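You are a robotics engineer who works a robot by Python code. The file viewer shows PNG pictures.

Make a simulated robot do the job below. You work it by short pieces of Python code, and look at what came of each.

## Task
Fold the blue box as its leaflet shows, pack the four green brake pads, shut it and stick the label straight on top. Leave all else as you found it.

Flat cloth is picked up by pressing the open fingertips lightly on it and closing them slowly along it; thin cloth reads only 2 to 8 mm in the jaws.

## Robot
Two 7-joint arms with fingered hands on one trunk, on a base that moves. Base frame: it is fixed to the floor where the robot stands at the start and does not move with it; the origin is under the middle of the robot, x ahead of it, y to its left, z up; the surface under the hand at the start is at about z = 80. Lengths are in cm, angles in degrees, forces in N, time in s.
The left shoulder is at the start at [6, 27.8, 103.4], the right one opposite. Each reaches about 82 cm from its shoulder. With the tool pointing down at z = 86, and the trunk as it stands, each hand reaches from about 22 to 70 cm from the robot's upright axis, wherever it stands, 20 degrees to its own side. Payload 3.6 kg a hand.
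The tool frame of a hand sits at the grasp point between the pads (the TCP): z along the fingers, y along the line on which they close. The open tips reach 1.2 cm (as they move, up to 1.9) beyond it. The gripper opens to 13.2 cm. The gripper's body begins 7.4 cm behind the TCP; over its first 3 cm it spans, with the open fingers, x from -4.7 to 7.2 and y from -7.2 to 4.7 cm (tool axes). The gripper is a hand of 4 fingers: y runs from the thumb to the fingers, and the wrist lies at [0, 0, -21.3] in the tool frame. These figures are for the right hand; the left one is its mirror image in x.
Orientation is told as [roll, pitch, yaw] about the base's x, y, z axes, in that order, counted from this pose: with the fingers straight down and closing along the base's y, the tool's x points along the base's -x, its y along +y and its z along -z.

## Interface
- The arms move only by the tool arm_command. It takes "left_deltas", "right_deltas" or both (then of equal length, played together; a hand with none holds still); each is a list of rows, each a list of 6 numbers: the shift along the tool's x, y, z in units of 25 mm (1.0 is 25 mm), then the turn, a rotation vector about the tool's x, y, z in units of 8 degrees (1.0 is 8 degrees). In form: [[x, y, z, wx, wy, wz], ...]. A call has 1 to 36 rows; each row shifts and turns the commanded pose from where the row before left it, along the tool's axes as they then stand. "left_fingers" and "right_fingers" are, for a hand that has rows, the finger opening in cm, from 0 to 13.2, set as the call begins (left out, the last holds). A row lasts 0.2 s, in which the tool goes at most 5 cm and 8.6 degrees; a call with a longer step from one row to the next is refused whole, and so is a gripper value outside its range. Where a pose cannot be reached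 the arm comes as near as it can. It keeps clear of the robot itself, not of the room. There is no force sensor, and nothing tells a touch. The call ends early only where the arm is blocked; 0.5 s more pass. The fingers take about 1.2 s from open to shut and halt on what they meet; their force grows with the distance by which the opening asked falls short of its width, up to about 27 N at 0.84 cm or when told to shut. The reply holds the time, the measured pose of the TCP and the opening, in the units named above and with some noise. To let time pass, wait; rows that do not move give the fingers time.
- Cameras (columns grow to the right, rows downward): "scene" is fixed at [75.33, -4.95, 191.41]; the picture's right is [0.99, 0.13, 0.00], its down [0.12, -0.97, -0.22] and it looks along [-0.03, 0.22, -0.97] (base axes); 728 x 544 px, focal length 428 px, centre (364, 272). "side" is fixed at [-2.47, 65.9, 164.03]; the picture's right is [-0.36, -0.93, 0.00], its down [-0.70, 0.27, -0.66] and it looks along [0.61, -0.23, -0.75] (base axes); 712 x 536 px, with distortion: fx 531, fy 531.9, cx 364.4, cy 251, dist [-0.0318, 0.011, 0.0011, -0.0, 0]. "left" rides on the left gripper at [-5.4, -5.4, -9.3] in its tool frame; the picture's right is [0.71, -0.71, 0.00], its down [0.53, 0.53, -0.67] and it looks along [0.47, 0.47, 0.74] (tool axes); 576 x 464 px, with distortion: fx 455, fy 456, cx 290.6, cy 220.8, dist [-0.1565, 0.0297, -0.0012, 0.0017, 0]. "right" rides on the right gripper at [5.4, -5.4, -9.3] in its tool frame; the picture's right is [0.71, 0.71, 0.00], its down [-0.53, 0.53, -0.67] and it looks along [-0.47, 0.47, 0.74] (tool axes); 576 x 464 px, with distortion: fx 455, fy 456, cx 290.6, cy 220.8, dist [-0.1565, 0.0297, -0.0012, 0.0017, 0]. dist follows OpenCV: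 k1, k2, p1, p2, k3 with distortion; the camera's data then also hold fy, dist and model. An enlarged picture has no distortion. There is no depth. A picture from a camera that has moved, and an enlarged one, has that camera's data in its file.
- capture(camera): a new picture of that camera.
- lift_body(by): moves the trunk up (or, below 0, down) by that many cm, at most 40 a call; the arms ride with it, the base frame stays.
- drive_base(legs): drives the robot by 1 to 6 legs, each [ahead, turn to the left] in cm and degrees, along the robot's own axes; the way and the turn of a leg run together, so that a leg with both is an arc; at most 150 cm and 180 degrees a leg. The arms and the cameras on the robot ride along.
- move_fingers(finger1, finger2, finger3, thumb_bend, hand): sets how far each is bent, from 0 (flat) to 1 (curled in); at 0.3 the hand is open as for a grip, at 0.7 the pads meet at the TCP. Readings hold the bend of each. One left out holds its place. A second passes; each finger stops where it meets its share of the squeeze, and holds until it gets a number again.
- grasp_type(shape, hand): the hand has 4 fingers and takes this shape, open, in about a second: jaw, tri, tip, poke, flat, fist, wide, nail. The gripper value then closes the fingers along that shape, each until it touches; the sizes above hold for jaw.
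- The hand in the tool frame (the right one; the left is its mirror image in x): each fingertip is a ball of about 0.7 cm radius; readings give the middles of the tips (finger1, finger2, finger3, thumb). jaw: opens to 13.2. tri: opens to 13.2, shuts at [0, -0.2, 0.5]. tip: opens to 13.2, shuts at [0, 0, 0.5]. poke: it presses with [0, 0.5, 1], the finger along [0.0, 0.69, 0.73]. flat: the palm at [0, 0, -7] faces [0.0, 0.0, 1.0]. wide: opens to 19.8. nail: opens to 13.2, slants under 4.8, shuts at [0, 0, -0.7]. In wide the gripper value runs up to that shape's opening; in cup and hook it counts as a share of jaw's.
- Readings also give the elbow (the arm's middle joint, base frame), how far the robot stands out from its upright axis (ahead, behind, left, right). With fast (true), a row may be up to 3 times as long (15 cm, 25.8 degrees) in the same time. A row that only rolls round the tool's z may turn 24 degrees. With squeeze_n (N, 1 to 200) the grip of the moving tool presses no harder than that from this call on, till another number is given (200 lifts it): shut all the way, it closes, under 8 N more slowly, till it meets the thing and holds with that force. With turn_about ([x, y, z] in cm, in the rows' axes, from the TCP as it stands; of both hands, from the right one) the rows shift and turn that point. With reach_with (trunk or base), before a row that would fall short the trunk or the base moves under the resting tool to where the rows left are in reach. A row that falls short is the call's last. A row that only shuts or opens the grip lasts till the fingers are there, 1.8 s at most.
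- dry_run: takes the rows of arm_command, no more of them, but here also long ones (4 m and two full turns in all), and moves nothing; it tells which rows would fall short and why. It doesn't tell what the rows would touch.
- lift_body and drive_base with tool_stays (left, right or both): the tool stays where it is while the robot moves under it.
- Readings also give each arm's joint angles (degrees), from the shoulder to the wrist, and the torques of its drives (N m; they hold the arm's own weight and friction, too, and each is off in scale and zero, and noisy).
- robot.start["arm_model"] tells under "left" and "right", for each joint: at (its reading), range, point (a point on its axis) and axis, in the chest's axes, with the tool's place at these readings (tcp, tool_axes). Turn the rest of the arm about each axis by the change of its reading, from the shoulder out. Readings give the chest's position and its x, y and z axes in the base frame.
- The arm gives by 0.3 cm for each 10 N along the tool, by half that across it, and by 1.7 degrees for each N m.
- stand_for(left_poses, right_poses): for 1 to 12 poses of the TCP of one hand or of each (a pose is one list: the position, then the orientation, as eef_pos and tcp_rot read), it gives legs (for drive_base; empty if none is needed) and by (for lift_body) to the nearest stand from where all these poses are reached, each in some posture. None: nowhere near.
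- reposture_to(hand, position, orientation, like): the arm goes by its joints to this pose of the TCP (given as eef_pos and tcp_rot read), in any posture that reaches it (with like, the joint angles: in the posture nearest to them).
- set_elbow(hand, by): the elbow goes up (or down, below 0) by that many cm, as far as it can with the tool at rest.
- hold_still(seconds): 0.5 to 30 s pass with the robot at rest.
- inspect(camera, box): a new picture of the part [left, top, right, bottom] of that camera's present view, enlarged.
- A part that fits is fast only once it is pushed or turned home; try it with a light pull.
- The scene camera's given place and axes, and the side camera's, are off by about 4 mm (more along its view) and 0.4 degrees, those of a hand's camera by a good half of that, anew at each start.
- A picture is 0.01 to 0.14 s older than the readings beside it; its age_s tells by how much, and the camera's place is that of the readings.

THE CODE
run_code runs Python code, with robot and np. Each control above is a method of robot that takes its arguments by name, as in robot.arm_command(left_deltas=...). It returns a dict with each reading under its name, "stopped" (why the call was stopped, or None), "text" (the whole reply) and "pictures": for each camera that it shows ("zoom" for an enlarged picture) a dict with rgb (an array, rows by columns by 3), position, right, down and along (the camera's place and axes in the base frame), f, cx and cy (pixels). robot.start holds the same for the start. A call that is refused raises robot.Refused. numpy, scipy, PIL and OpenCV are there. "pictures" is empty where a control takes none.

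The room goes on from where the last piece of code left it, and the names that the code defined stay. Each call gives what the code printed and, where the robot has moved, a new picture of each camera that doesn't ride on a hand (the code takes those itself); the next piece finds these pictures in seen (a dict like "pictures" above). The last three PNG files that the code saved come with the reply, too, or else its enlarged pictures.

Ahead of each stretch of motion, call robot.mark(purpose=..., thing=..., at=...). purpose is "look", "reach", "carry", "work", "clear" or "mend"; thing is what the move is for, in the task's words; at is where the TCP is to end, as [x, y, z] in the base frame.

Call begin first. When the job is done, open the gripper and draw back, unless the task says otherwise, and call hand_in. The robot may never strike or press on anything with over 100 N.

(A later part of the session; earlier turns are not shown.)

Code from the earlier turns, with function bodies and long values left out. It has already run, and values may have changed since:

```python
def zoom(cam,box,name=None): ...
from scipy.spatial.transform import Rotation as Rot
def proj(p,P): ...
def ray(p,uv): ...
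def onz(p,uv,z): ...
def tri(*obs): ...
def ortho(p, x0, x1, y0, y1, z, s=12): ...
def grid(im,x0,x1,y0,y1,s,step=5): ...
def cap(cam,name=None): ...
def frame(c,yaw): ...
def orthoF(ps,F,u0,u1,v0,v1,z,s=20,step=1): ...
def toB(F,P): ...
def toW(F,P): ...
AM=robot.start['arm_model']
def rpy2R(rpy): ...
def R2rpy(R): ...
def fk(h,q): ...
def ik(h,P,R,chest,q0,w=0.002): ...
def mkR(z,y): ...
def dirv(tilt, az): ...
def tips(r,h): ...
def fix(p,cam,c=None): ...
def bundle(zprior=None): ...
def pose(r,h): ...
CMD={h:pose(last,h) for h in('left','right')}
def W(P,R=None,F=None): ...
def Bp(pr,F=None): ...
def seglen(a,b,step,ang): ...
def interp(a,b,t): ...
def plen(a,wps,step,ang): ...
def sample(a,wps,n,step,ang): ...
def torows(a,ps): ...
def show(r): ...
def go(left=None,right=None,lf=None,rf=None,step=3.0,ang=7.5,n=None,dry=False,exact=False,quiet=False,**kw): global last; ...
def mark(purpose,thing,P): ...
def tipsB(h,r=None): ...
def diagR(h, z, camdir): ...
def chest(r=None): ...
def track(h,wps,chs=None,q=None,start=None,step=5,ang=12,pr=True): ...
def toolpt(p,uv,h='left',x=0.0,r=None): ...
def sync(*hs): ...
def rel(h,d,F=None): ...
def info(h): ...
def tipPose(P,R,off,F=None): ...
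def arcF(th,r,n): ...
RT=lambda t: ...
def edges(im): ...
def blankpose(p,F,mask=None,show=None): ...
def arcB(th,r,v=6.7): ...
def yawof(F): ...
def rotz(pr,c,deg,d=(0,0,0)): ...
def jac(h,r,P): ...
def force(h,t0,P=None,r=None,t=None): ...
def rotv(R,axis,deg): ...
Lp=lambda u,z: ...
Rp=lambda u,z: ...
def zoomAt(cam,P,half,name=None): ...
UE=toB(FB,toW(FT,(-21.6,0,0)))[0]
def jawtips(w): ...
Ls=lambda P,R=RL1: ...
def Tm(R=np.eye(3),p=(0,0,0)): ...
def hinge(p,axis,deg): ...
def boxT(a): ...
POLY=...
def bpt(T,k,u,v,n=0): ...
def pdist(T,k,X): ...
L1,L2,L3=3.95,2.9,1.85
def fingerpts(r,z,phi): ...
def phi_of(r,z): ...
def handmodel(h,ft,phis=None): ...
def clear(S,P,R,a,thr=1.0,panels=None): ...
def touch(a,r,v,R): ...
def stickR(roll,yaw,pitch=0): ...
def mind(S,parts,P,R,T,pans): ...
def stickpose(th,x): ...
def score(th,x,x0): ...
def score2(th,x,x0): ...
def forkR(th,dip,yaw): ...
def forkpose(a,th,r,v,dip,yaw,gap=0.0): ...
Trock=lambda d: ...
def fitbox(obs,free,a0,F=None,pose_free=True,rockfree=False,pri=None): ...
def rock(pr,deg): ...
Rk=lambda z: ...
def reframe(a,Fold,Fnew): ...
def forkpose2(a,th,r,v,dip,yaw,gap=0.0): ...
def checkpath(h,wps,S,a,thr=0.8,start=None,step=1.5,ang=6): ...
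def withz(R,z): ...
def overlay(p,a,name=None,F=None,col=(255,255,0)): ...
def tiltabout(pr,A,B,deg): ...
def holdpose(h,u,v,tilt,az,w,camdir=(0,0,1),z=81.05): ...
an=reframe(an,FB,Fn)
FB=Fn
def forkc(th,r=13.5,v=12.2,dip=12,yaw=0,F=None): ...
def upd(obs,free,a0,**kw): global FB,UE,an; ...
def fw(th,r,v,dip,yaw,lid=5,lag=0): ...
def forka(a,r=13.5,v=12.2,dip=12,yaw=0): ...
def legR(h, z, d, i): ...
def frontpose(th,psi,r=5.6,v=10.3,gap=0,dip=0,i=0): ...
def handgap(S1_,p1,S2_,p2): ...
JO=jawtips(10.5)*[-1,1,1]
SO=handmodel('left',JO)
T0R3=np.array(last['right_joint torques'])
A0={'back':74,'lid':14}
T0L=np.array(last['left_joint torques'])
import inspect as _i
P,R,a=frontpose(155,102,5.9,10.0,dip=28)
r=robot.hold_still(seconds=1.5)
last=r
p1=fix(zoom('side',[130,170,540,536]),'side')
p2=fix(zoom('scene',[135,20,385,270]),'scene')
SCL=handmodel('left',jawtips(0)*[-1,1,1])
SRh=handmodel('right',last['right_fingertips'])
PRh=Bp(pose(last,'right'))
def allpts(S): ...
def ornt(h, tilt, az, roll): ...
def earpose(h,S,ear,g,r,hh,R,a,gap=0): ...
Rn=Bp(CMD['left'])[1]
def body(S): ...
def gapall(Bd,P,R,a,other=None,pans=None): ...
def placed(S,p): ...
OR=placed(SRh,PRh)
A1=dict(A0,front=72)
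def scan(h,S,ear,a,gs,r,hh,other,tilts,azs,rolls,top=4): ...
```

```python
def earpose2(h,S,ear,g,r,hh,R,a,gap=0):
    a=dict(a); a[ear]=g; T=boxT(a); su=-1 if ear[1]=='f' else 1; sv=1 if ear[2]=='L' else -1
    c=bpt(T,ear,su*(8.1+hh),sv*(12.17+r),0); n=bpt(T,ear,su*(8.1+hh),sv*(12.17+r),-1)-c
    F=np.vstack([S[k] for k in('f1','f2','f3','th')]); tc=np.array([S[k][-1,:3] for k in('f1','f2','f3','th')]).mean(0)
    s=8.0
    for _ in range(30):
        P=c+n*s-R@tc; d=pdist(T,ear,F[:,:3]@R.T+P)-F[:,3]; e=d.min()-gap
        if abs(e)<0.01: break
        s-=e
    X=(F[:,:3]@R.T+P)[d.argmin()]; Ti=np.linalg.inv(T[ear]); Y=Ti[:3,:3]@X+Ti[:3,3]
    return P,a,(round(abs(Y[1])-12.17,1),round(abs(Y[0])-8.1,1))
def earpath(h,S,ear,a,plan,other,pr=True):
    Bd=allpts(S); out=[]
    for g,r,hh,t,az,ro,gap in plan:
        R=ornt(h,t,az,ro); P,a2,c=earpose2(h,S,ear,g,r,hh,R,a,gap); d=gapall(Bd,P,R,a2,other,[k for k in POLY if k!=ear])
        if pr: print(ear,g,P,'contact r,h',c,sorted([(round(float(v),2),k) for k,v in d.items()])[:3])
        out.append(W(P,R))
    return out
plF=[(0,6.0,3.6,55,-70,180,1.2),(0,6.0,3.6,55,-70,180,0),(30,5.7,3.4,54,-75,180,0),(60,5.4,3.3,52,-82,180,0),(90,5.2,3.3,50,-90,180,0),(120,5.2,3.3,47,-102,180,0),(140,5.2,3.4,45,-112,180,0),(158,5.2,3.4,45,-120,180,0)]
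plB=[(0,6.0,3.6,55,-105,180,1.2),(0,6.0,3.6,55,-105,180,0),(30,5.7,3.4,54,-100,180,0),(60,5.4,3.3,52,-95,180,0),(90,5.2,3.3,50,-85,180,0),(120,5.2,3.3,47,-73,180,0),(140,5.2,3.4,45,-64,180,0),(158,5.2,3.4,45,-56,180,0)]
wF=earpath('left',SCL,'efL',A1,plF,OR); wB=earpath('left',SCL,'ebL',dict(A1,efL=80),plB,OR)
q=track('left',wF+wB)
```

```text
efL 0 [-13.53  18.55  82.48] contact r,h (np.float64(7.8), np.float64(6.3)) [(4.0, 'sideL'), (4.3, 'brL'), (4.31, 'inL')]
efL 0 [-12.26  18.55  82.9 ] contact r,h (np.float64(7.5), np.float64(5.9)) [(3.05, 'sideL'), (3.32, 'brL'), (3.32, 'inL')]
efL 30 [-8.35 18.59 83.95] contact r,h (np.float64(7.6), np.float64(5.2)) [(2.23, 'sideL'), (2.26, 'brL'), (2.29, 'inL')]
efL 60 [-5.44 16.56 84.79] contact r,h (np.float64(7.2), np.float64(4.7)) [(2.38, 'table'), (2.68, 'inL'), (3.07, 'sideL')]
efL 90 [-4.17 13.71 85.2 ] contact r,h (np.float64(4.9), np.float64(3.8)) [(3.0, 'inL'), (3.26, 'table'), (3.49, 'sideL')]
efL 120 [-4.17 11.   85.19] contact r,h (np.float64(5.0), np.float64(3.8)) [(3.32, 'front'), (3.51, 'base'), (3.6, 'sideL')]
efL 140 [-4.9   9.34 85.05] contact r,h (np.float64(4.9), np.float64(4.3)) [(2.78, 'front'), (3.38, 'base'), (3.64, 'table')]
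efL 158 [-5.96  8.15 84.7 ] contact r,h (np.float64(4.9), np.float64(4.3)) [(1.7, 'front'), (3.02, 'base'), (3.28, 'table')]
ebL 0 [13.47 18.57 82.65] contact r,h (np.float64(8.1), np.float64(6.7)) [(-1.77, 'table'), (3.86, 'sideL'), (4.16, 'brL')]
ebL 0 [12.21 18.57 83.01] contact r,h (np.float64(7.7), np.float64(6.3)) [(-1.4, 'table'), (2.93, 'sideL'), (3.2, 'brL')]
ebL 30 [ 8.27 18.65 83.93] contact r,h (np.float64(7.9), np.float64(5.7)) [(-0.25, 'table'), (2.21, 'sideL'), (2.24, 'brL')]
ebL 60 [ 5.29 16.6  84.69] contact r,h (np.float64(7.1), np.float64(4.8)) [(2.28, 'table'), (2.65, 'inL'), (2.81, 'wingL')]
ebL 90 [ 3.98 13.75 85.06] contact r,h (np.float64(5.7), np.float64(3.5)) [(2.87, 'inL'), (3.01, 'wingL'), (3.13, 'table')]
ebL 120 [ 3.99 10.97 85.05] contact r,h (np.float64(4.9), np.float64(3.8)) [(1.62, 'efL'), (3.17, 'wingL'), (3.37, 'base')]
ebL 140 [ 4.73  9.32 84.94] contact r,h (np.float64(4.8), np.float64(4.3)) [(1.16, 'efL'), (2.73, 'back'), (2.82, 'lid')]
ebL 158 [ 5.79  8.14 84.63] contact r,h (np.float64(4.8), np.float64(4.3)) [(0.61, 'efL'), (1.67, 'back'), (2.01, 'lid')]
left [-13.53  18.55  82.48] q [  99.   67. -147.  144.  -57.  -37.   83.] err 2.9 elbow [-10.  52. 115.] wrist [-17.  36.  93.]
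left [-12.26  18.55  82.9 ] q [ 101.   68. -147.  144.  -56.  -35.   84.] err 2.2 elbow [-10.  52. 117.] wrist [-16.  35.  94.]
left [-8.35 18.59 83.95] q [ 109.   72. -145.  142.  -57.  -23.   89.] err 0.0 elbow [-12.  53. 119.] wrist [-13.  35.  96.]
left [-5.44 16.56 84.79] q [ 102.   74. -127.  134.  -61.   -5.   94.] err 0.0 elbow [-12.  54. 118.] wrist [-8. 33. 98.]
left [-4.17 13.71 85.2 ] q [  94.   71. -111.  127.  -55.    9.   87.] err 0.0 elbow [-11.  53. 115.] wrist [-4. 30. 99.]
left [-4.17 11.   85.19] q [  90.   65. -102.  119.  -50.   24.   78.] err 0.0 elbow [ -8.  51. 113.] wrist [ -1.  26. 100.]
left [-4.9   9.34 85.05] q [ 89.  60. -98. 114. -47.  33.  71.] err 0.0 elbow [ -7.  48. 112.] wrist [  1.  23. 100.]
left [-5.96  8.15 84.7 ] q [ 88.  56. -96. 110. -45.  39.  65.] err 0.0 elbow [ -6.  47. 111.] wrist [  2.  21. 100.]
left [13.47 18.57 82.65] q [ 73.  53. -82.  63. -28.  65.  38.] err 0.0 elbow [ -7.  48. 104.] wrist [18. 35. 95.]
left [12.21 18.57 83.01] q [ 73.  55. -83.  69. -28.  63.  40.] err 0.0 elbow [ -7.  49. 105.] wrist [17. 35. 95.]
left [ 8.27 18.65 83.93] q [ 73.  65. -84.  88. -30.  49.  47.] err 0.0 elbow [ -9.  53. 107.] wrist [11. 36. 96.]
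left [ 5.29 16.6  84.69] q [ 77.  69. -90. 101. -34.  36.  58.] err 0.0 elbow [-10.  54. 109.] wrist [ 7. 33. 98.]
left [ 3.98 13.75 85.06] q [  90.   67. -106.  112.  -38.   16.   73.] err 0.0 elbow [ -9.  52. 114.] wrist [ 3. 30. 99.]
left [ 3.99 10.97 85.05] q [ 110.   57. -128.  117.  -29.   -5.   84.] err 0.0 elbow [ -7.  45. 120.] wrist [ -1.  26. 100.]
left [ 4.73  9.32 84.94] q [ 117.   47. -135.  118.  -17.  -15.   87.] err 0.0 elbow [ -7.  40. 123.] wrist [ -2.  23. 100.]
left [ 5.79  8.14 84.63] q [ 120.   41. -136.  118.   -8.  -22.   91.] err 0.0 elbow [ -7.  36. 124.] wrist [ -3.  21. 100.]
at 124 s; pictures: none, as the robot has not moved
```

```python
plF=[(0,6.0,3.6,52,-88,90,1.2),(0,6.0,3.6,52,-88,90,0),(30,5.7,3.4,52,-88,90,0),(60,5.4,3.3,50,-88,90,0),(90,5.2,3.3,48,-92,90,0),(120,5.2,3.3,46,-102,90,0),(140,5.2,3.4,45,-111,90,0),(158,5.2,3.4,45,-118,90,0)]
plB=[(0,6.0,3.6,55,-100,90,1.2),(0,6.0,3.6,55,-100,90,0),(30,5.7,3.4,54,-98,90,0),(60,5.4,3.3,52,-93,90,0),(90,5.2,3.3,50,-85,90,0),(120,5.2,3.3,47,-73,90,0),(140,5.2,3.4,45,-65,90,0),(158,5.2,3.4,45,-58,90,0)]
wF=earpath('left',SCL,'efL',A1,plF,OR); wB=earpath('left',SCL,'ebL',dict(A1,efL=80),plB,OR)
back=[]
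for th,v in((135,10),(115,10),(95,10.3),(75,10.8),(55,12)):
    a=dict(A0,front=max(th,72)); tip=bpt(boxT(dict(A0,front=th)),'front',-8.1-6.1,v,-0.88); P=tip-Rn@JO[0]
    print(th,P,clear(SO,P,Rn,a,0.6)); back.append(W(P,Rn))
q=track('left',back+wF+wB)
print(Bp(wF[0])[1]@np.array([-5.4,-5.4,-9.3]))
```

```text
efL 0 [-14.22  18.56  82.24] contact r,h (np.float64(7.7), np.float64(6.9)) [(4.02, 'inL'), (4.02, 'sideL'), (4.23, 'brL')]
efL 0 [-12.83  18.56  82.69] contact r,h (np.float64(7.4), np.float64(6.6)) [(2.99, 'sideL'), (3.16, 'inL'), (3.22, 'brL')]
efL 30 [-8.66 18.84 83.83] contact r,h (np.float64(7.7), np.float64(5.6)) [(2.12, 'sideL'), (2.17, 'brL'), (2.22, 'inL')]
efL 60 [-5.49 16.73 84.77] contact r,h (np.float64(7.1), np.float64(4.7)) [(3.07, 'sideL'), (3.33, 'table'), (3.52, 'brL')]
efL 90 [-4.16 13.73 85.21] contact r,h (np.float64(5.8), np.float64(3.5)) [(3.52, 'sideL'), (3.71, 'base'), (3.75, 'front')]
efL 120 [-4.17 11.   85.2 ] contact r,h (np.float64(5.0), np.float64(3.8)) [(3.33, 'front'), (3.52, 'base'), (3.61, 'sideL')]
efL 140 [-4.9   9.35 85.06] contact r,h (np.float64(4.9), np.float64(4.3)) [(2.78, 'front'), (3.38, 'base'), (3.64, 'table')]
efL 158 [-5.95  8.16 84.7 ] contact r,h (np.float64(4.9), np.float64(4.3)) [(1.69, 'front'), (3.03, 'base'), (3.29, 'table')]
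ebL 0 [13.65 18.57 82.59] contact r,h (np.float64(7.9), np.float64(6.7)) [(1.12, 'table'), (3.85, 'sideL'), (4.12, 'inL')]
ebL 0 [12.36 18.57 82.96] contact r,h (np.float64(7.6), np.float64(6.3)) [(1.49, 'table'), (2.9, 'sideL'), (3.18, 'brL')]
ebL 30 [ 8.32 18.69 83.92] contact r,h (np.float64(7.8), np.float64(5.7)) [(2.19, 'sideL'), (2.23, 'brL'), (2.25, 'inL')]
ebL 60 [ 5.3  16.64 84.68] contact r,h (np.float64(7.1), np.float64(4.8)) [(2.91, 'wingL'), (2.97, 'sideL'), (3.23, 'table')]
ebL 90 [ 3.98 13.75 85.06] contact r,h (np.float64(5.7), np.float64(3.5)) [(3.01, 'wingL'), (3.32, 'efL'), (3.35, 'sideL')]
ebL 120 [ 3.99 10.97 85.05] contact r,h (np.float64(4.9), np.float64(3.8)) [(1.62, 'efL'), (3.17, 'wingL'), (3.37, 'base')]
ebL 140 [ 4.73  9.33 84.94] contact r,h (np.float64(4.8), np.float64(4.3)) [(1.24, 'efL'), (2.73, 'back'), (2.79, 'lid')]
ebL 158 [ 5.78  8.15 84.63] contact r,h (np.float64(4.9), np.float64(4.3)) [(0.77, 'efL'), (1.66, 'back'), (1.94, 'lid')]
135 [-3.02  7.73 90.39] [('f1', 'front', 0.03, 15)]
115 [-4.93  7.73 91.36] [('f1', 'front', 0.03, 15), ('f1', 'efL', 0.43, 10)]
95 [-7.06  8.03 91.61] [('f1', 'front', -0.03, 14), ('f1', 'efL', 0.05, 10)]
75 [-9.14  8.53 91.12] [('f1', 'front', -0.24, 11), ('f1', 'efL', -0.33, 10)]
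55 [-10.93   9.73  89.95] []
left [-3.02  7.73 90.39] q [  91.   67. -103.  124.   -9.    6.   14.] err 0.0 elbow [ -9.  51. 114.] wrist [ -3.  27. 100.]
left [-4.93  7.73 91.36] q [  94.   68. -104.  129.   -9.    3.   15.] err 0.0 elbow [ -9.  52. 115.] wrist [ -5.  27. 101.]
left [-7.06  8.03 91.61] q [  95.   69. -105.  133.   -9.   -0.   15.] err 0.0 elbow [-10.  52. 115.] wrist [ -7.  27. 102.]
left [-9.14  8.53 91.12] q [  93.   70. -106.  138.  -10.   -4.   14.] err 0.0 elbow [-10.  53. 115.] wrist [ -9.  27. 101.]
left [-10.93   9.73  89.95] q [  90.   72. -107.  141.  -12.   -6.   12.] err 0.0 elbow [-11.  54. 114.] wrist [-11.  29. 100.]
left [-14.22  18.56  82.24] q [ 102.   73. -142.  144.  -64.  -15.  172.] err 0.4 elbow [-12.  54. 117.] wrist [-15.  35.  95.]
left [-12.83  18.56  82.69] q [  99.   77. -136.  142.  -63.   -9.  172.] err 0.0 elbow [-13.  55. 117.] wrist [-13.  35.  96.]
left [-8.66 18.84 83.83] q [  87.   83. -114.  136.  -54.    6.  166.] err 0.0 elbow [-15.  58. 114.] wrist [-9. 36. 97.]
left [-5.49 16.73 84.77] q [  94.   77. -116.  131.  -52.    8.  171.] err 0.0 elbow [-13.  55. 116.] wrist [-6. 33. 98.]
left [-4.16 13.73 85.21] q [  97.   70. -114.  126.  -49.   11.  172.] err 0.0 elbow [-10.  52. 116.] wrist [-4. 30. 99.]
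left [-4.17 11.   85.2 ] q [  94.   64. -107.  119.  -46.   22.  166.] err 0.0 elbow [ -8.  50. 115.] wrist [ -1.  26. 100.]
left [-4.9   9.35 85.06] q [  93.   59. -102.  114.  -44.   30.  159.] err 0.0 elbow [ -7.  48. 114.] wrist [  0.  23. 100.]
left [-5.95  8.16 84.7 ] q [  91.   56. -100.  111.  -43.   35.  154.] err 0.0 elbow [ -6.  46. 113.] wrist [  1.  21. 100.]
left [13.65 18.57 82.59] q [ 74.  56. -85.  68. -25.  58. 130.] err 0.0 elbow [ -7.  49. 105.] wrist [17. 36. 95.]
left [12.36 18.57 82.96] q [ 74.  58. -86.  73. -25.  56. 131.] err 0.0 elbow [ -8.  50. 106.] wrist [15. 36. 95.]
left [ 8.32 18.69 83.92] q [ 74.  66. -88.  89. -27.  46. 136.] err 0.0 elbow [-10.  53. 108.] wrist [11. 36. 96.]
left [ 5.3  16.64 84.68] q [ 80.  69. -94. 103. -32.  32. 147.] err 0.0 elbow [-10.  54. 110.] wrist [ 6. 33. 98.]
left [ 3.98 13.75 85.06] q [  92.   67. -108.  112.  -34.   15.  160.] err 0.0 elbow [ -9.  52. 114.] wrist [ 3. 30. 99.]
left [ 3.99 10.97 85.05] q [ 109.   57. -127.  117.  -25.   -5.  170.] err 0.0 elbow [ -7.  45. 120.] wrist [ -1.  26. 100.]
left [ 4.73  9.33 84.94] q [ 116.   49. -133.  118.  -14.  -14.  172.] err 0.0 elbow [ -7.  41. 122.] wrist [ -2.  23. 100.]
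left [ 5.78  8.15 84.63] q [ 117.   44. -133.  117.   -5.  -20.  172.] err 0.0 elbow [ -6.  38. 123.] wrist [ -2.  21. 100.]
[-7.89  7.06  5.73]
at 124 s; pictures: none, as the robot has not moved
```

```python
plF=[p[:5]+(135,)+p[6:] for p in plF]; plB=[p[:5]+(135,)+p[6:] for p in plB]
wF=earpath('left',SCL,'efL',A1,plF,OR); wB=earpath('left',SCL,'ebL',dict(A1,efL=80),plB,OR)
mark('clear','front wall of the blue box',back[-1][0])
back2=back[:4]+[W(np.array([-12.0,10.0,90.6]),Rn)]
r=go(left=back2,step=1.5)
p1=fix(zoom('side',[130,170,540,536]),'side');p2=fix(zoom('scene',[135,20,385,270]),'scene')
overlay(p1,A1,'o1.png'); overlay(p2,A1,'o2.png');
```

```text
efL 0 [-14.19  18.56  82.25] contact r,h (np.float64(8.8), np.float64(4.7)) [(3.94, 'sideL'), (4.21, 'brL'), (4.23, 'inL')]
efL 0 [-12.7   18.56  82.73] contact r,h (np.float64(8.4), np.float64(4.5)) [(3.16, 'sideL'), (3.44, 'brL'), (3.54, 'inL')]
efL 30 [-8.22 18.58 83.98] contact r,h (np.float64(7.7), np.float64(3.6)) [(1.95, 'brL'), (1.95, 'sideL'), (1.96, 'inL')]
efL 60 [-5.39 16.54 84.81] contact r,h (np.float64(5.9), np.float64(5.5)) [(2.81, 'sideL'), (3.05, 'brL'), (3.07, 'table')]
efL 90 [-4.16 13.89 85.21] contact r,h (np.float64(5.5), np.float64(4.2)) [(3.28, 'sideL'), (3.45, 'front'), (3.54, 'table')]
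efL 120 [-4.18 10.98 85.2 ] contact r,h (np.float64(5.5), np.float64(3.8)) [(2.78, 'front'), (3.31, 'base'), (3.32, 'sideL')]
efL 140 [-5.    9.26 85.02] contact r,h (np.float64(4.6), np.float64(3.6)) [(2.18, 'front'), (3.15, 'base'), (3.4, 'sideL')]
efL 158 [-6.    8.14 84.69] contact r,h (np.float64(4.3), np.float64(3.9)) [(1.3, 'front'), (2.81, 'base'), (3.07, 'table')]
ebL 0 [13.44 18.57 82.65] contact r,h (np.float64(8.8), np.float64(4.6)) [(0.34, 'table'), (3.39, 'inL'), (3.68, 'sideL')]
ebL 0 [12.08 18.57 83.04] contact r,h (np.float64(7.9), np.float64(4.1)) [(0.73, 'table'), (3.08, 'sideL'), (3.3, 'brL')]
ebL 30 [ 7.93 18.45 84.03] contact r,h (np.float64(7.8), np.float64(3.7)) [(1.91, 'sideL'), (1.92, 'brL'), (1.94, 'inL')]
ebL 60 [ 5.2  16.45 84.71] contact r,h (np.float64(5.5), np.float64(4.2)) [(2.64, 'sideL'), (2.88, 'brL'), (2.9, 'table')]
ebL 90 [ 3.98 13.86 85.06] contact r,h (np.float64(5.4), np.float64(4.3)) [(2.82, 'efL'), (3.06, 'sideL'), (3.08, 'wingL')]
ebL 120 [ 3.98 10.99 85.05] contact r,h (np.float64(5.4), np.float64(3.8)) [(1.45, 'efL'), (2.91, 'back'), (3.06, 'wingL')]
ebL 140 [ 4.81  9.26 84.92] contact r,h (np.float64(5.5), np.float64(3.9)) [(1.24, 'efL'), (2.28, 'back'), (2.54, 'wingL')]
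ebL 158 [ 5.88  8.11 84.6 ] contact r,h (np.float64(4.3), np.float64(3.8)) [(-0.27, 'efL'), (1.33, 'back'), (1.92, 'lid')]
left B [-12.03   9.85  90.84] err [-0.03 -0.15  0.24] ang 0.2 w 10.6 q [30, 54, -33, 143, -104, 51, 95]
right B [ 3.94  1.56 82.83] err [0.13 0.09 1.6 ] ang 0.7 w 5.14 q [66, 33, -58, 90, 89, -63, 101]
at 129 s; pictures: scene, side, o1.png, o2.png
```

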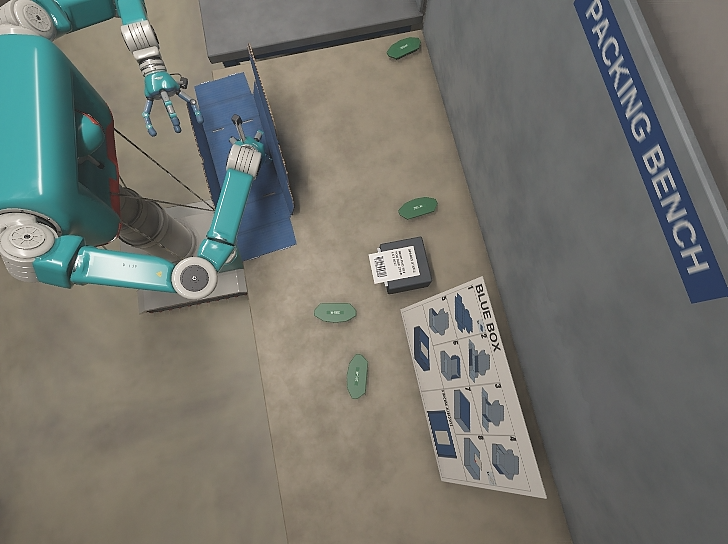

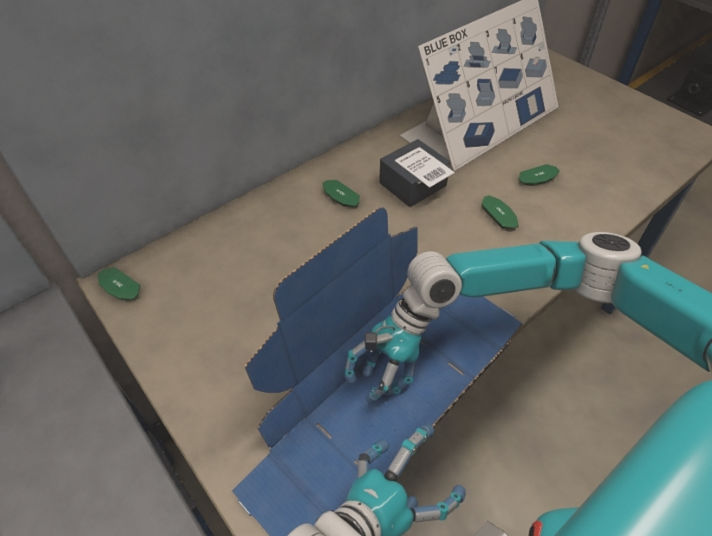

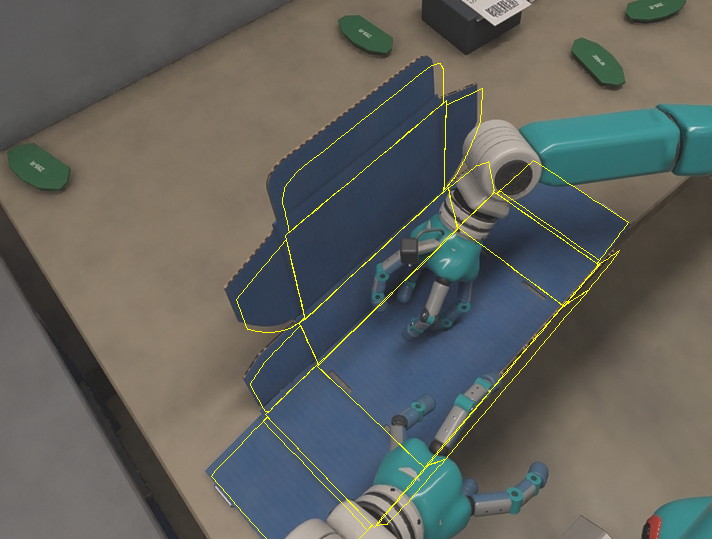

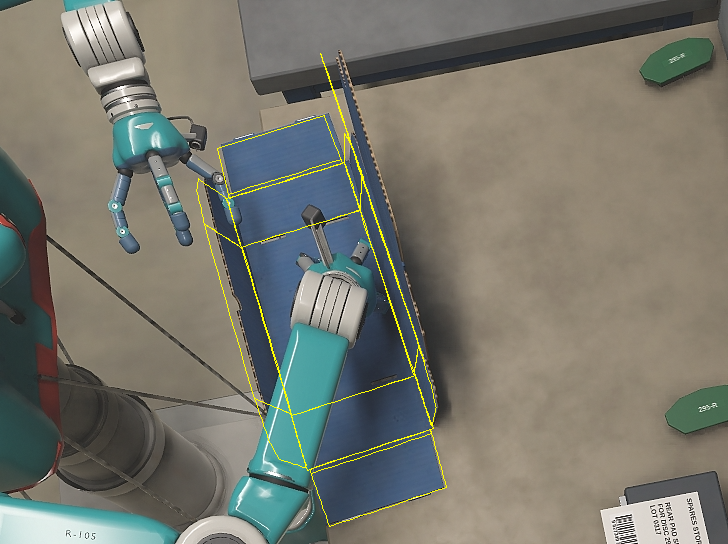

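```python
pa=fix(zoom('scene',[190,55,290,145],'a.png'),'scene'); pb=fix(zoom('scene',[205,170,315,270],'b.png'),'scene')
A1=dict(A0,front=79,back=72.5,lid=13.5)
overlay(pa,A1,'a.png'); overlay(pb,A1,'b.png')
pc=fix(zoom('side',[380,280,560,440]),'side'); overlay(pc,A1,'c.png');
```

```text
at 129 s; pictures: a.png, b.png, c.png
```

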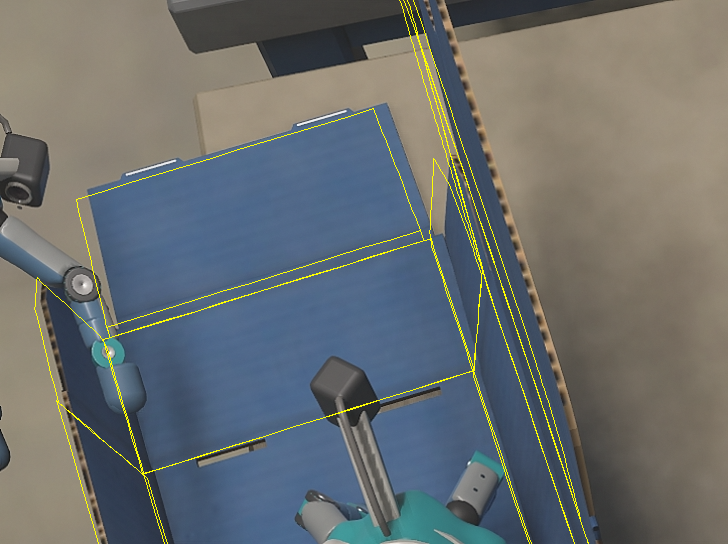

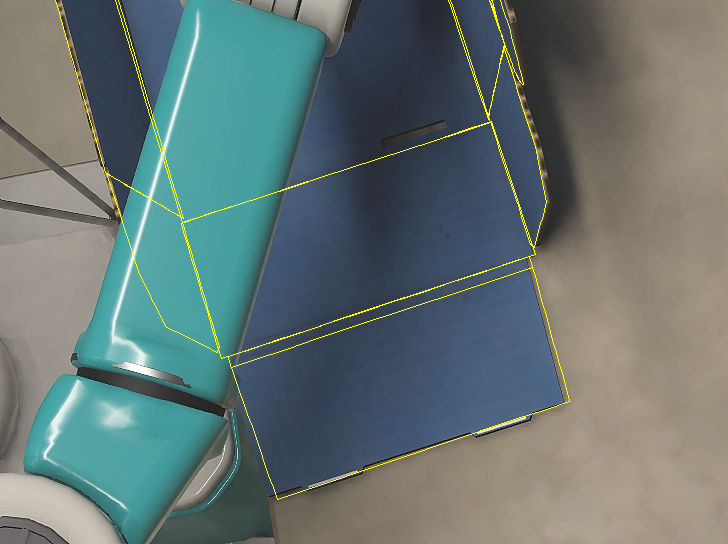

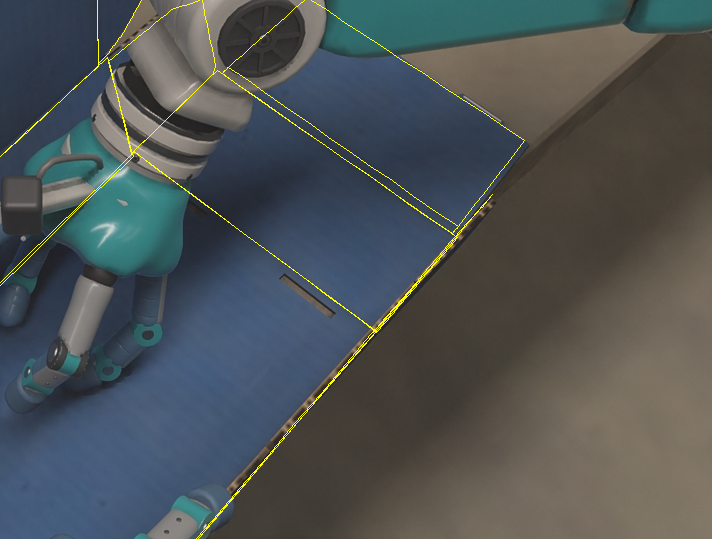

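```python
obs=[(pa,'inL',-7.48,27.8,(88,190)),(pa,'inL',7.48,27.8,(386,103)),(pa,'base',-4.28,11.87,(231,452)),(pb,'inR',-7.48,-27.8,(270,497)),(pb,'inR',7.48,-27.8,(563,404)),(pb,'base',4.28,-11.87,(414,132)),(pc,'base',-4.28,-11.87,(307,296)),
     (pc,'efR',-13.8,-19.8,(494,200)),(pb,'ebR',13.8,-19.8,(549,203)),(pa,'efL',-15.35,12.17,(67,405))]
upd(obs,['front','back'],A1)
A1={k:v for k,v in an.items() if k!='T'}; A0=dict(back=A1['back'],lid=A1['lid'])
PRh=Bp(pose(last,'right')); OR=placed(SRh,PRh)
plF=[(0,6.0,3.6,52,-85,150,1.2),(0,6.0,3.6,52,-85,150,0),(30,5.7,3.4,52,-86,150,0),(60,5.4,3.3,50,-88,150,0),(90,5.2,3.3,48,-92,150,0),(120,5.2,3.3,46,-102,150,0),(140,5.2,3.4,45,-111,150,0),(155,5.2,3.4,45,-116,150,0)]
wF=earpath('left',SCL,'efL',A1,plF,OR)
P0,R0=Bp(CMD['left']); mid=W(np.array([-15,14.5,88.5]),interp((P0,R0),Bp(wF[0]),0.5)[1])
go(left=[mid]+wF,dry=True); q=track('left',[mid]+wF)
```

```text
pose [ 0.19  0.08 -0.97] rock 0.0 {'front': np.float64(78.0), 'back': np.float64(70.0)} res [0.07 0.11 0.08 0.02 0.07 0.18 0.05 0.03 0.02 0.45]
in table frame [-17.09  -2.72   0.  ] yaw 6.1 edge [array([ -6.96, -22.67,   0.  ]), array([-4.19,  3.18,  0.  ]), array([-1.43, 29.03,  0.  ])] robot [-43.52   6.3    0.  ]
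efL 0 [-14.03  18.56  82.86] contact r,h (np.float64(8.8), np.float64(6.0)) [(4.52, 'sideL'), (4.85, 'brL'), (4.96, 'inL')]
efL 0 [-12.54  18.56  83.18] contact r,h (np.float64(8.1), np.float64(5.4)) [(3.66, 'sideL'), (3.95, 'brL'), (3.95, 'inL')]
efL 30 [-7.97 18.63 83.95] contact r,h (np.float64(8.0), np.float64(4.5)) [(1.94, 'brL'), (1.94, 'inL'), (1.97, 'sideL')]
efL 60 [-4.88 16.41 84.51] contact r,h (np.float64(6.3), np.float64(3.5)) [(2.57, 'sideL'), (2.83, 'table'), (2.86, 'brL')]
efL 90 [-3.69 13.85 84.78] contact r,h (np.float64(5.1), np.float64(4.3)) [(2.89, 'sideL'), (3.15, 'table'), (3.25, 'base')]
efL 120 [-3.67 11.06 84.78] contact r,h (np.float64(5.3), np.float64(4.3)) [(2.78, 'front'), (2.92, 'base'), (2.95, 'sideL')]
efL 140 [-4.45  9.34 84.71] contact r,h (np.float64(5.3), np.float64(4.4)) [(2.19, 'front'), (2.86, 'base'), (3.12, 'table')]
efL 155 [-5.39  8.3  84.5 ] contact r,h (np.float64(5.4), np.float64(4.4)) [(1.44, 'front'), (2.65, 'base'), (2.91, 'table')]
17 rows; left hand would fall short: row 1, 2, 3, 4 (row 1: joint 4 at its end (1 is at the shoulder); short by 0.4 cm and 2.0 degrees; another posture of the arm reaches the last pose; with reach_with the robot looks for a place from which the rows are in reach)
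left fingertips at the last pose, as now bent (base frame): [[19.3, 52.9, 83.3], [23.5, 47.8, 88.4], [30.7, 50.7, 85.4], [26.6, 55.7, 80.3]]
left [-15.   14.5  88.5] q [   7.   13.    0.  144. -108.  101.  104.] err 2.1 elbow [-31.  40.  77.] wrist [-14.  33.  99.]
left [-14.03  18.56  82.86] q [  -2.   19.    1.  144. -110.   98.  127.] err 1.5 elbow [-36.  44.  78.] wrist [-15.  35.  96.]
left [-12.54  18.56  83.18] q [   1.   19.    2.  141. -110.   98.  128.] err 0.0 elbow [-34.  44.  78.] wrist [-14.  35.  96.]
left [-7.97 18.63 83.95] q [   9.   20.    3.  133. -107.   99.  127.] err 0.0 elbow [-30.  44.  78.] wrist [-9. 35. 97.]
left [-4.88 16.41 84.51] q [  17.   20.   -1.  126. -110.  100.  128.] err 0.0 elbow [-25.  42.  79.] wrist [-5. 33. 98.]
left [-3.69 13.85 84.78] q [  23.   19.   -5.  122. -111.  102.  128.] err 0.0 elbow [-22.  41.  80.] wrist [-3. 30. 99.]
left [-3.67 11.06 84.78] q [  29.   17.   -9.  115. -109.  104.  123.] err 0.0 elbow [-19.  39.  82.] wrist [ -0.  26. 100.]
left [-4.45  9.34 84.71] q [  33.   16.  -13.  110. -106.  107.  118.] err 0.0 elbow [-17.  38.  83.] wrist [  1.  23. 100.]
left [-5.39  8.3  84.5 ] q [  34.   15.  -14.  109. -105.  108.  115.] err 0.0 elbow [-17.  37.  83.] wrist [  1.  22. 100.]
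at 129 s; pictures: scene, side
```

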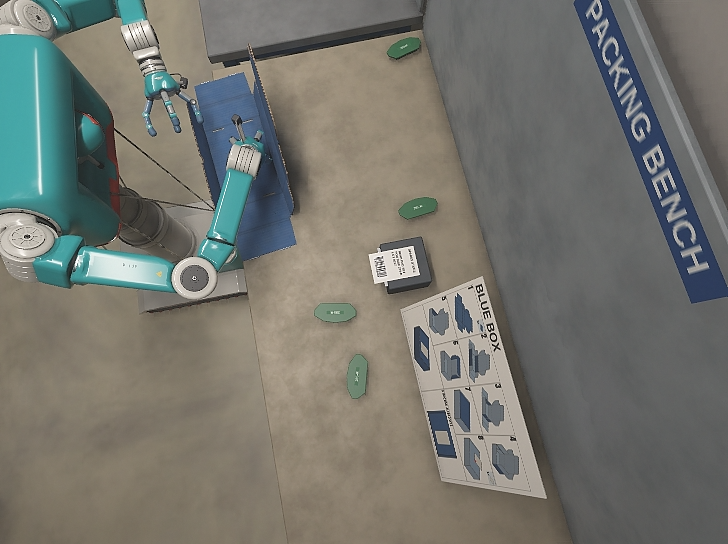

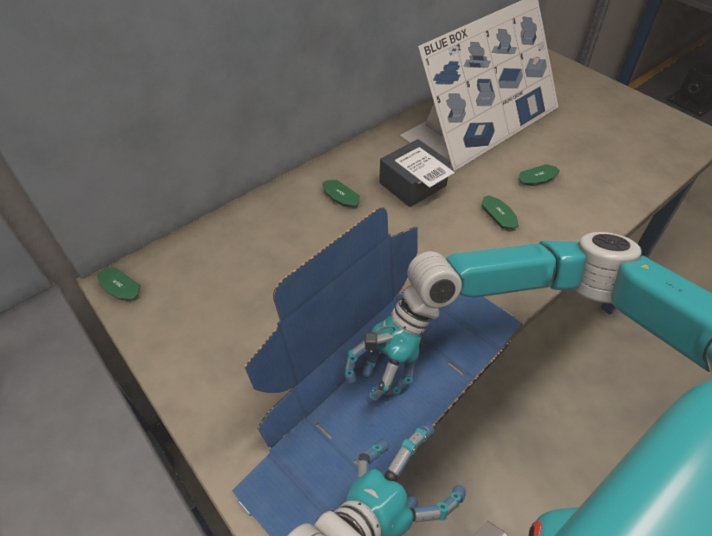

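```python
print(toB(FB,np.array(last['left_elbow'])), AM['left']['range'])
plF=[(0,6.0,3.6,63,-90,160,1.2),(0,6.0,3.6,62,-90,160,0),(30,5.7,3.4,58,-90,158,0),(60,5.4,3.3,54,-90,156,0),(90,5.2,3.3,50,-94,154,0),(120,5.2,3.3,47,-102,152,0),(140,5.2,3.4,46,-111,150,0),(155,5.2,3.4,46,-116,150,0)]
wF=earpath('left',SCL,'efL',A1,plF,OR)
mid=W(np.array([-13.0,14.5,88.8]),interp((P0,R0),Bp(wF[0]),0.5)[1])
go(left=[mid]+wF,dry=True); q=track('left',[mid]+wF)
for w_ in (10.5,7,4,0):
    S=handmodel('left',jawtips(w_)*[-1,1,1]); print('w',w_); checkpath('left',[mid,wF[0]],S,A1,0.5)
```

```text
[-19.12  54.51  91.19] [[-66.0, 170.0], [-23.0, 147.0], [-147.0, 147.0], [12.0, 144.0], [-164.0, 164.0], [-115.0, 115.0], [-172.0, 172.0]]
efL 0 [-14.01  18.62  82.78] contact r,h (np.float64(8.9), np.float64(5.9)) [(4.23, 'inL'), (4.27, 'sideL'), (4.5, 'brL')]
efL 0 [-12.55  18.61  83.1 ] contact r,h (np.float64(8.0), np.float64(5.4)) [(3.05, 'inL'), (3.08, 'sideL'), (3.29, 'brL')]
efL 30 [-8.03 18.72 83.89] contact r,h (np.float64(7.8), np.float64(4.7)) [(1.76, 'brL'), (1.77, 'inL'), (1.8, 'sideL')]
efL 60 [-4.89 16.47 84.48] contact r,h (np.float64(6.3), np.float64(3.6)) [(2.21, 'table'), (2.45, 'inL'), (2.46, 'sideL')]
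efL 90 [-3.67 13.8  84.76] contact r,h (np.float64(5.1), np.float64(4.3)) [(2.84, 'sideL'), (3.1, 'table'), (3.22, 'base')]
efL 120 [-3.67 11.05 84.77] contact r,h (np.float64(5.2), np.float64(4.3)) [(2.8, 'front'), (2.91, 'base'), (2.93, 'sideL')]
efL 140 [-4.46  9.34 84.7 ] contact r,h (np.float64(5.3), np.float64(4.4)) [(2.18, 'front'), (2.84, 'base'), (3.1, 'table')]
efL 155 [-5.4   8.3  84.49] contact r,h (np.float64(5.4), np.float64(4.4)) [(1.43, 'front'), (2.63, 'base'), (2.89, 'table')]
14 rows; every row is in reach
left fingertips at the last pose, as now bent (base frame): [[19.3, 52.9, 83.3], [23.5, 47.9, 88.4], [30.7, 50.7, 85.4], [26.6, 55.7, 80.2]]
left [-13.   14.5  88.8] q [ 16.  61. -25. 143. -92.  47. 103.] err 0.0 elbow [-25.  59.  92.] wrist [-13.  33.  99.]
left [-14.01  18.62  82.78] q [  2.  64. -23. 137. -83.  43. 105.] err 0.0 elbow [-31.  61.  92.] wrist [-14.  38.  92.]
left [-12.55  18.61  83.1 ] q [  5.  64. -23. 135. -82.  45. 107.] err 0.0 elbow [-30.  61.  92.] wrist [-13.  37.  93.]
left [-8.03 18.72 83.89] q [ 15.  63. -25. 129. -81.  50. 113.] err 0.0 elbow [-26.  60.  93.] wrist [-8. 37. 95.]
left [-4.89 16.47 84.48] q [ 26.  59. -30. 125. -86.  55. 123.] err 0.0 elbow [-21.  57.  93.] wrist [-5. 34. 97.]
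left [-3.67 13.8  84.76] q [ 35.  55. -35. 121. -88.  61. 127.] err 0.0 elbow [-17.  54.  93.] wrist [-3. 30. 98.]
left [-3.67 11.05 84.77] q [ 42.  49. -39. 116. -87.  67. 125.] err 0.0 elbow [-14.  51.  93.] wrist [-0. 26. 99.]
left [-4.46  9.34 84.7 ] q [ 47.  45. -41. 111. -84.  71. 120.] err 0.0 elbow [-12.  49.  93.] wrist [ 1. 24. 99.]
left [-5.4   8.3  84.49] q [ 48.  43. -43. 109. -82.  74. 117.] err 0.0 elbow [-12.  47.  93.] wrist [ 1. 22. 99.]
w 10.5
3 / 10 [-12.91  13.84  89.05] [('th', 'efL', 0.27, 14)]
4 / 10 [-13.07  14.77  88.4 ] [('th', 'efL', -0.43, 14)]
5 / 10 [-13.26  15.54  87.27] [('th', 'efL', -0.89, 9)]
6 / 10 [-13.44  16.31  86.15] [('th', 'efL', 0.09, 10)]
7 / 10 [-13.63  17.08  85.03] [('f3', 'efL', 0.29, 15)]
8 / 10 [-13.82  17.85  83.9 ] [('f3', 'efL', -0.16, 14)]
9 / 10 [-14.01  18.62  82.78] [('f3', 'efL', -0.44, 14)]
w 7
1 / 10 [-12.63  11.77  89.82] [('th', 'front', 0.23, 15), ('th', 'efL', 0.28, 15)]
2 / 10 [-12.77  12.8   89.44] [('th', 'front', 0.41, 15), ('th', 'efL', -0.38, 15)]
3 / 10 [-12.91  13.84  89.05] [('th', 'efL', -0.84, 14)]
4 / 10 [-13.07  14.77  88.4 ] [('th', 'efL', -0.9, 10)]
5 / 10 [-13.26  15.54  87.27] [('th', 'efL', -0.54, 8)]
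6 / 10 [-13.44  16.31  86.15] [('th', 'efL', 0.46, 9)]
7 / 10 [-13.63  17.08  85.03] [('f3', 'efL', -0.35, 14)]
8 / 10 [-13.82  17.85  83.9 ] [('f3', 'efL', -0.64, 11)]
9 / 10 [-14.01  18.62  82.78] [('f3', 'efL', -0.84, 9)]
w 4
2 / 10 [-12.77  12.8   89.44] [('th', 'efL', 0.26, 14)]
3 / 10 [-12.91  13.84  89.05] [('th', 'efL', -0.02, 11)]
4 / 10 [-13.07  14.77  88.4 ] [('th', 'efL', -0.35, 9)]
5 / 10 [-13.26  15.54  87.27] [('th', 'efL', -0.24, 7)]
7 / 10 [-13.63  17.08  85.03] [('f3', 'efL', 0.33, 11)]
8 / 10 [-13.82  17.85  83.9 ] [('f3', 'efL', 0.01, 9)]
9 / 10 [-14.01  18.62  82.78] [('f3', 'efL', -0.17, 8)]
w 0
at 129 s; pictures: scene, side
```

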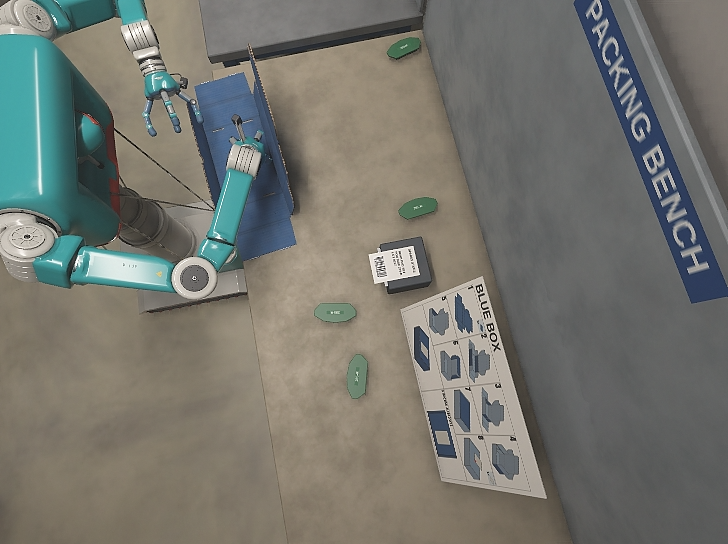

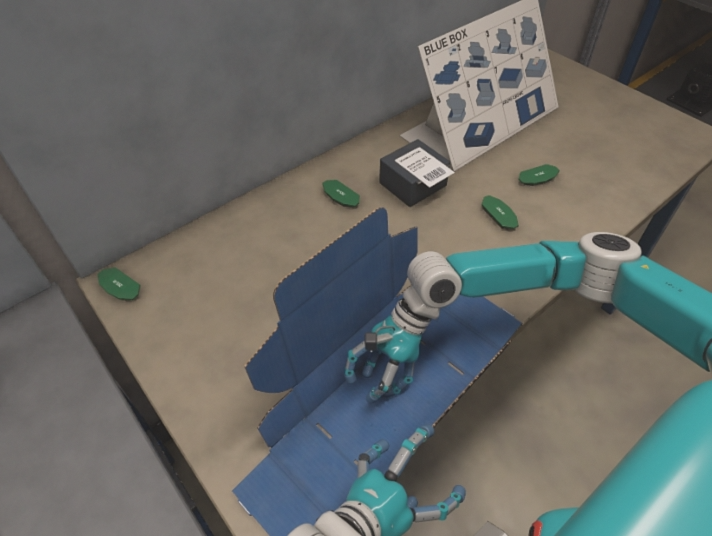

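```python
Rm=interp((P0,R0),Bp(wF[0]),0.55)[1]
ex=sample(CMD['left'],[W(np.array([-12.8,15.5,91.3]),Rm)],6,3,7.5); ex+=sample(ex[-1],[W(np.array([-13.8,18,86.5]),Bp(wF[0])[1]),wF[0]],5,3,7.5)
mark('reach','front left ear of the blue box',wF[0][0])
r=go(left=ex,exact=True,lf=0.0)
info('left'); print(toB(FB,np.array(last['left_elbow'])))
pl=cap('left','l.png')
```

```text
left B [-14.05  18.52  82.99] err [-0.05 -0.1   0.21] ang 116.5 w 3.34 q [-6, 27, 0, 137, -96, 83, 107]
right B [ 3.72  1.53 82.82] err [0.13 0.1  1.59] ang 117.2 w 5.14 q [66, 33, -58, 90, 89, -63, 101]
left tips [[-13.83, 15.76, 82.65], [-11.24, 18.68, 83.49], [-13.99, 21.21, 82.41], [-15.7, 18.4, 81.86]] tool [[-2.73, -0.05, 0.53], [0.06, 2.81, 0.55], [2.72, -0.02, 0.43], [0.0, -1.95, 0.46]] tq [3.25, 5.0, 3.04, 4.34, 0.46, -0.07, 0.06]
[-37.21  48.17  79.55]
at 132 s; pictures: scene, side, l.png
```

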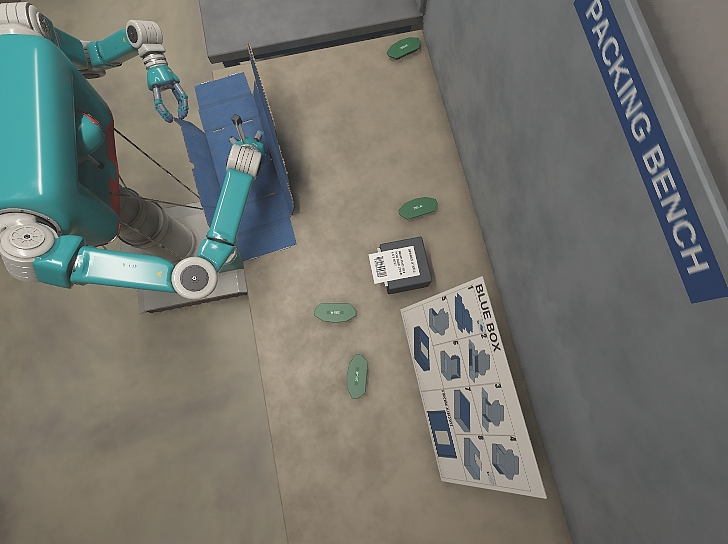

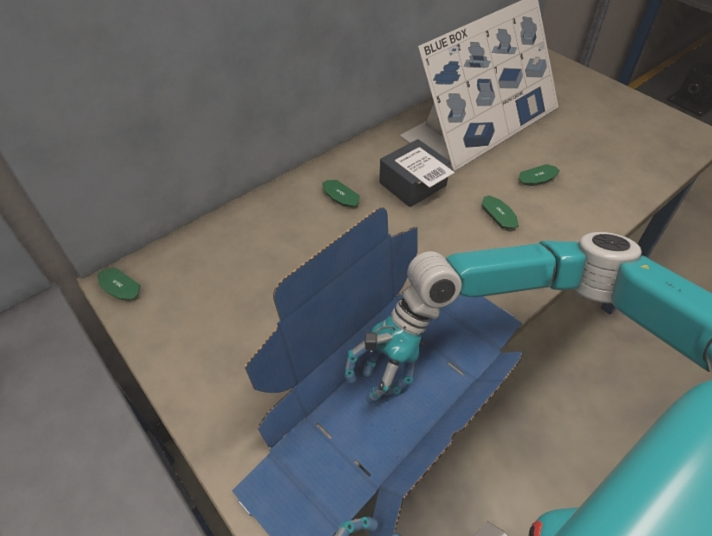

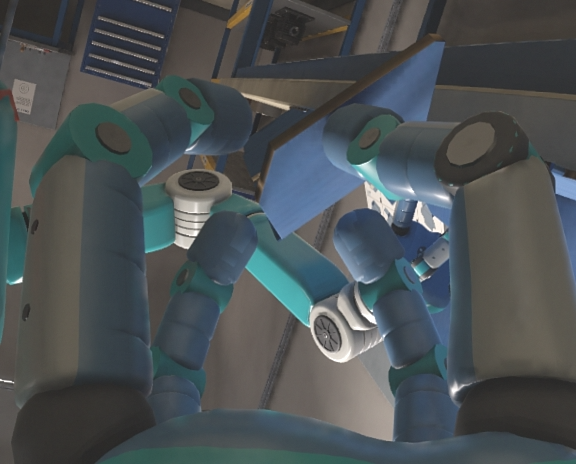

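```python
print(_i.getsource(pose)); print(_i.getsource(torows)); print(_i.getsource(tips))
R0=np.diag([-1.,1,-1])
show(last); info('left')
pa=fix(zoom('scene',[135,55,275,160],'a.png'),'scene'); pb=fix(zoom('side',[270,380,480,536],'b.png'),'side')
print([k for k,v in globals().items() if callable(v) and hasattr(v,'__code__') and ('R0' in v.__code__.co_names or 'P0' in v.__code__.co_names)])
```

```text
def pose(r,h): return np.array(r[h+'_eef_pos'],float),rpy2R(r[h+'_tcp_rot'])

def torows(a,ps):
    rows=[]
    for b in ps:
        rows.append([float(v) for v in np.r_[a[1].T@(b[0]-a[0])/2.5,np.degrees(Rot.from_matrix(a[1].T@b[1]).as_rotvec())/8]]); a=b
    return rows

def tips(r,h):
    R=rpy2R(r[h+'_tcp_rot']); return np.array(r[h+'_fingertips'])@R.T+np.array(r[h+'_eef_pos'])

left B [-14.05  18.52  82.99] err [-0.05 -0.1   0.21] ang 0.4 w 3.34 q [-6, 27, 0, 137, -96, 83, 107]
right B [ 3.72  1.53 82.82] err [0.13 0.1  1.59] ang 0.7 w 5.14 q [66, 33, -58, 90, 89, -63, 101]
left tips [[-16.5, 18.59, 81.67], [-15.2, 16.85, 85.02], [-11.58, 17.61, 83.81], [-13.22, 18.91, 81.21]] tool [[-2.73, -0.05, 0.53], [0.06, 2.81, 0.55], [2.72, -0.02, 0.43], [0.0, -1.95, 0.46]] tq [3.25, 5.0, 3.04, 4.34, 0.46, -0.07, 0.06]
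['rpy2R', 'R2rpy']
at 132 s; pictures: a.png, b.png
```

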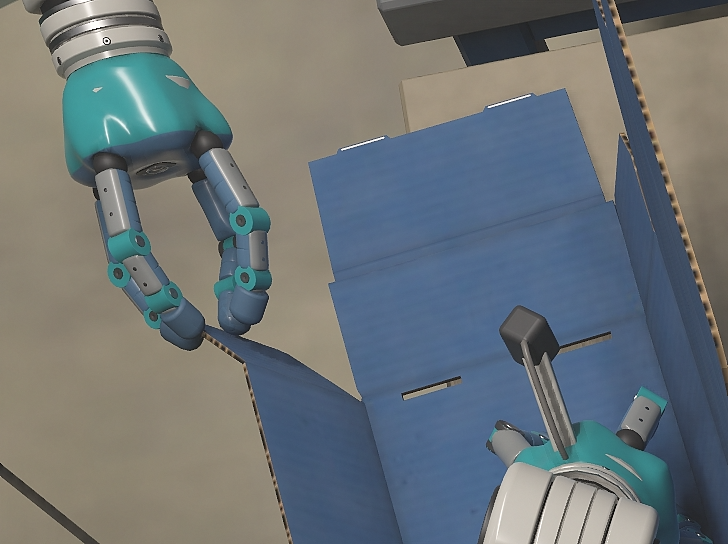

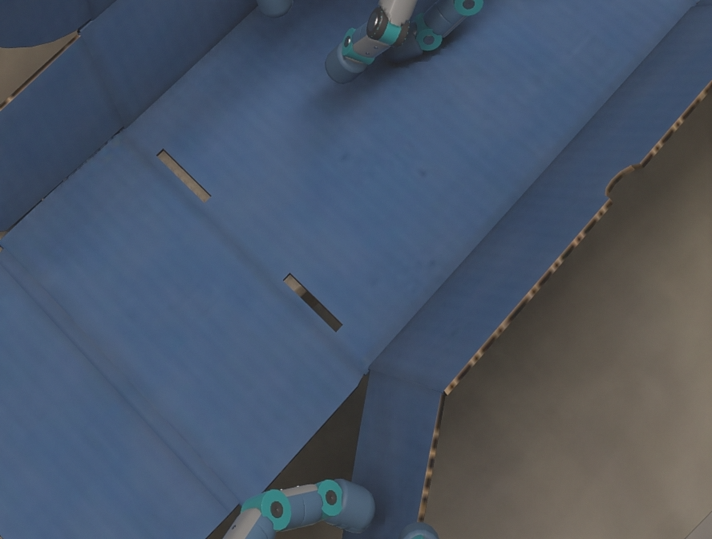

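```python
Pc,Rc=Bp(CMD['left'])
tgt=W(np.array([-13.4,24.0,83.8]),Rc)
mark('mend','front left ear of the blue box',tgt[0])
r=go(left=[tgt],lf=3.8,step=1.4,squeeze_n=200)
info('left')
pa=fix(zoom('scene',[135,55,275,160]),'scene'); pb=fix(zoom('side',[270,300,560,536]),'side')
overlay(pa,A1,'a.png'); overlay(pb,A1,'b.png');
```

```text
left B [-13.51  23.91  84.09] err [-0.11 -0.09  0.29] ang 0.4 w 3.87 q [-8, 32, 10, 135, -85, 86, 102]
right B [ 3.71  1.51 82.85] err [0.12 0.07 1.62] ang 0.7 w 5.02 q [66, 33, -58, 90, 89, -63, 102]
left tips [[-15.92, 23.95, 82.87], [-14.6, 22.47, 86.03], [-11.13, 22.97, 84.84], [-12.46, 24.44, 81.69]] tool [[-2.65, 0.03, 0.52], [0.04, 2.62, 0.39], [2.62, -0.03, 0.49], [-0.07, -2.6, 0.63]] tq [3.37, 6.15, 3.26, 4.35, 0.39, -0.25, 0.12]
at 133 s; pictures: scene, side, a.png, b.png
```

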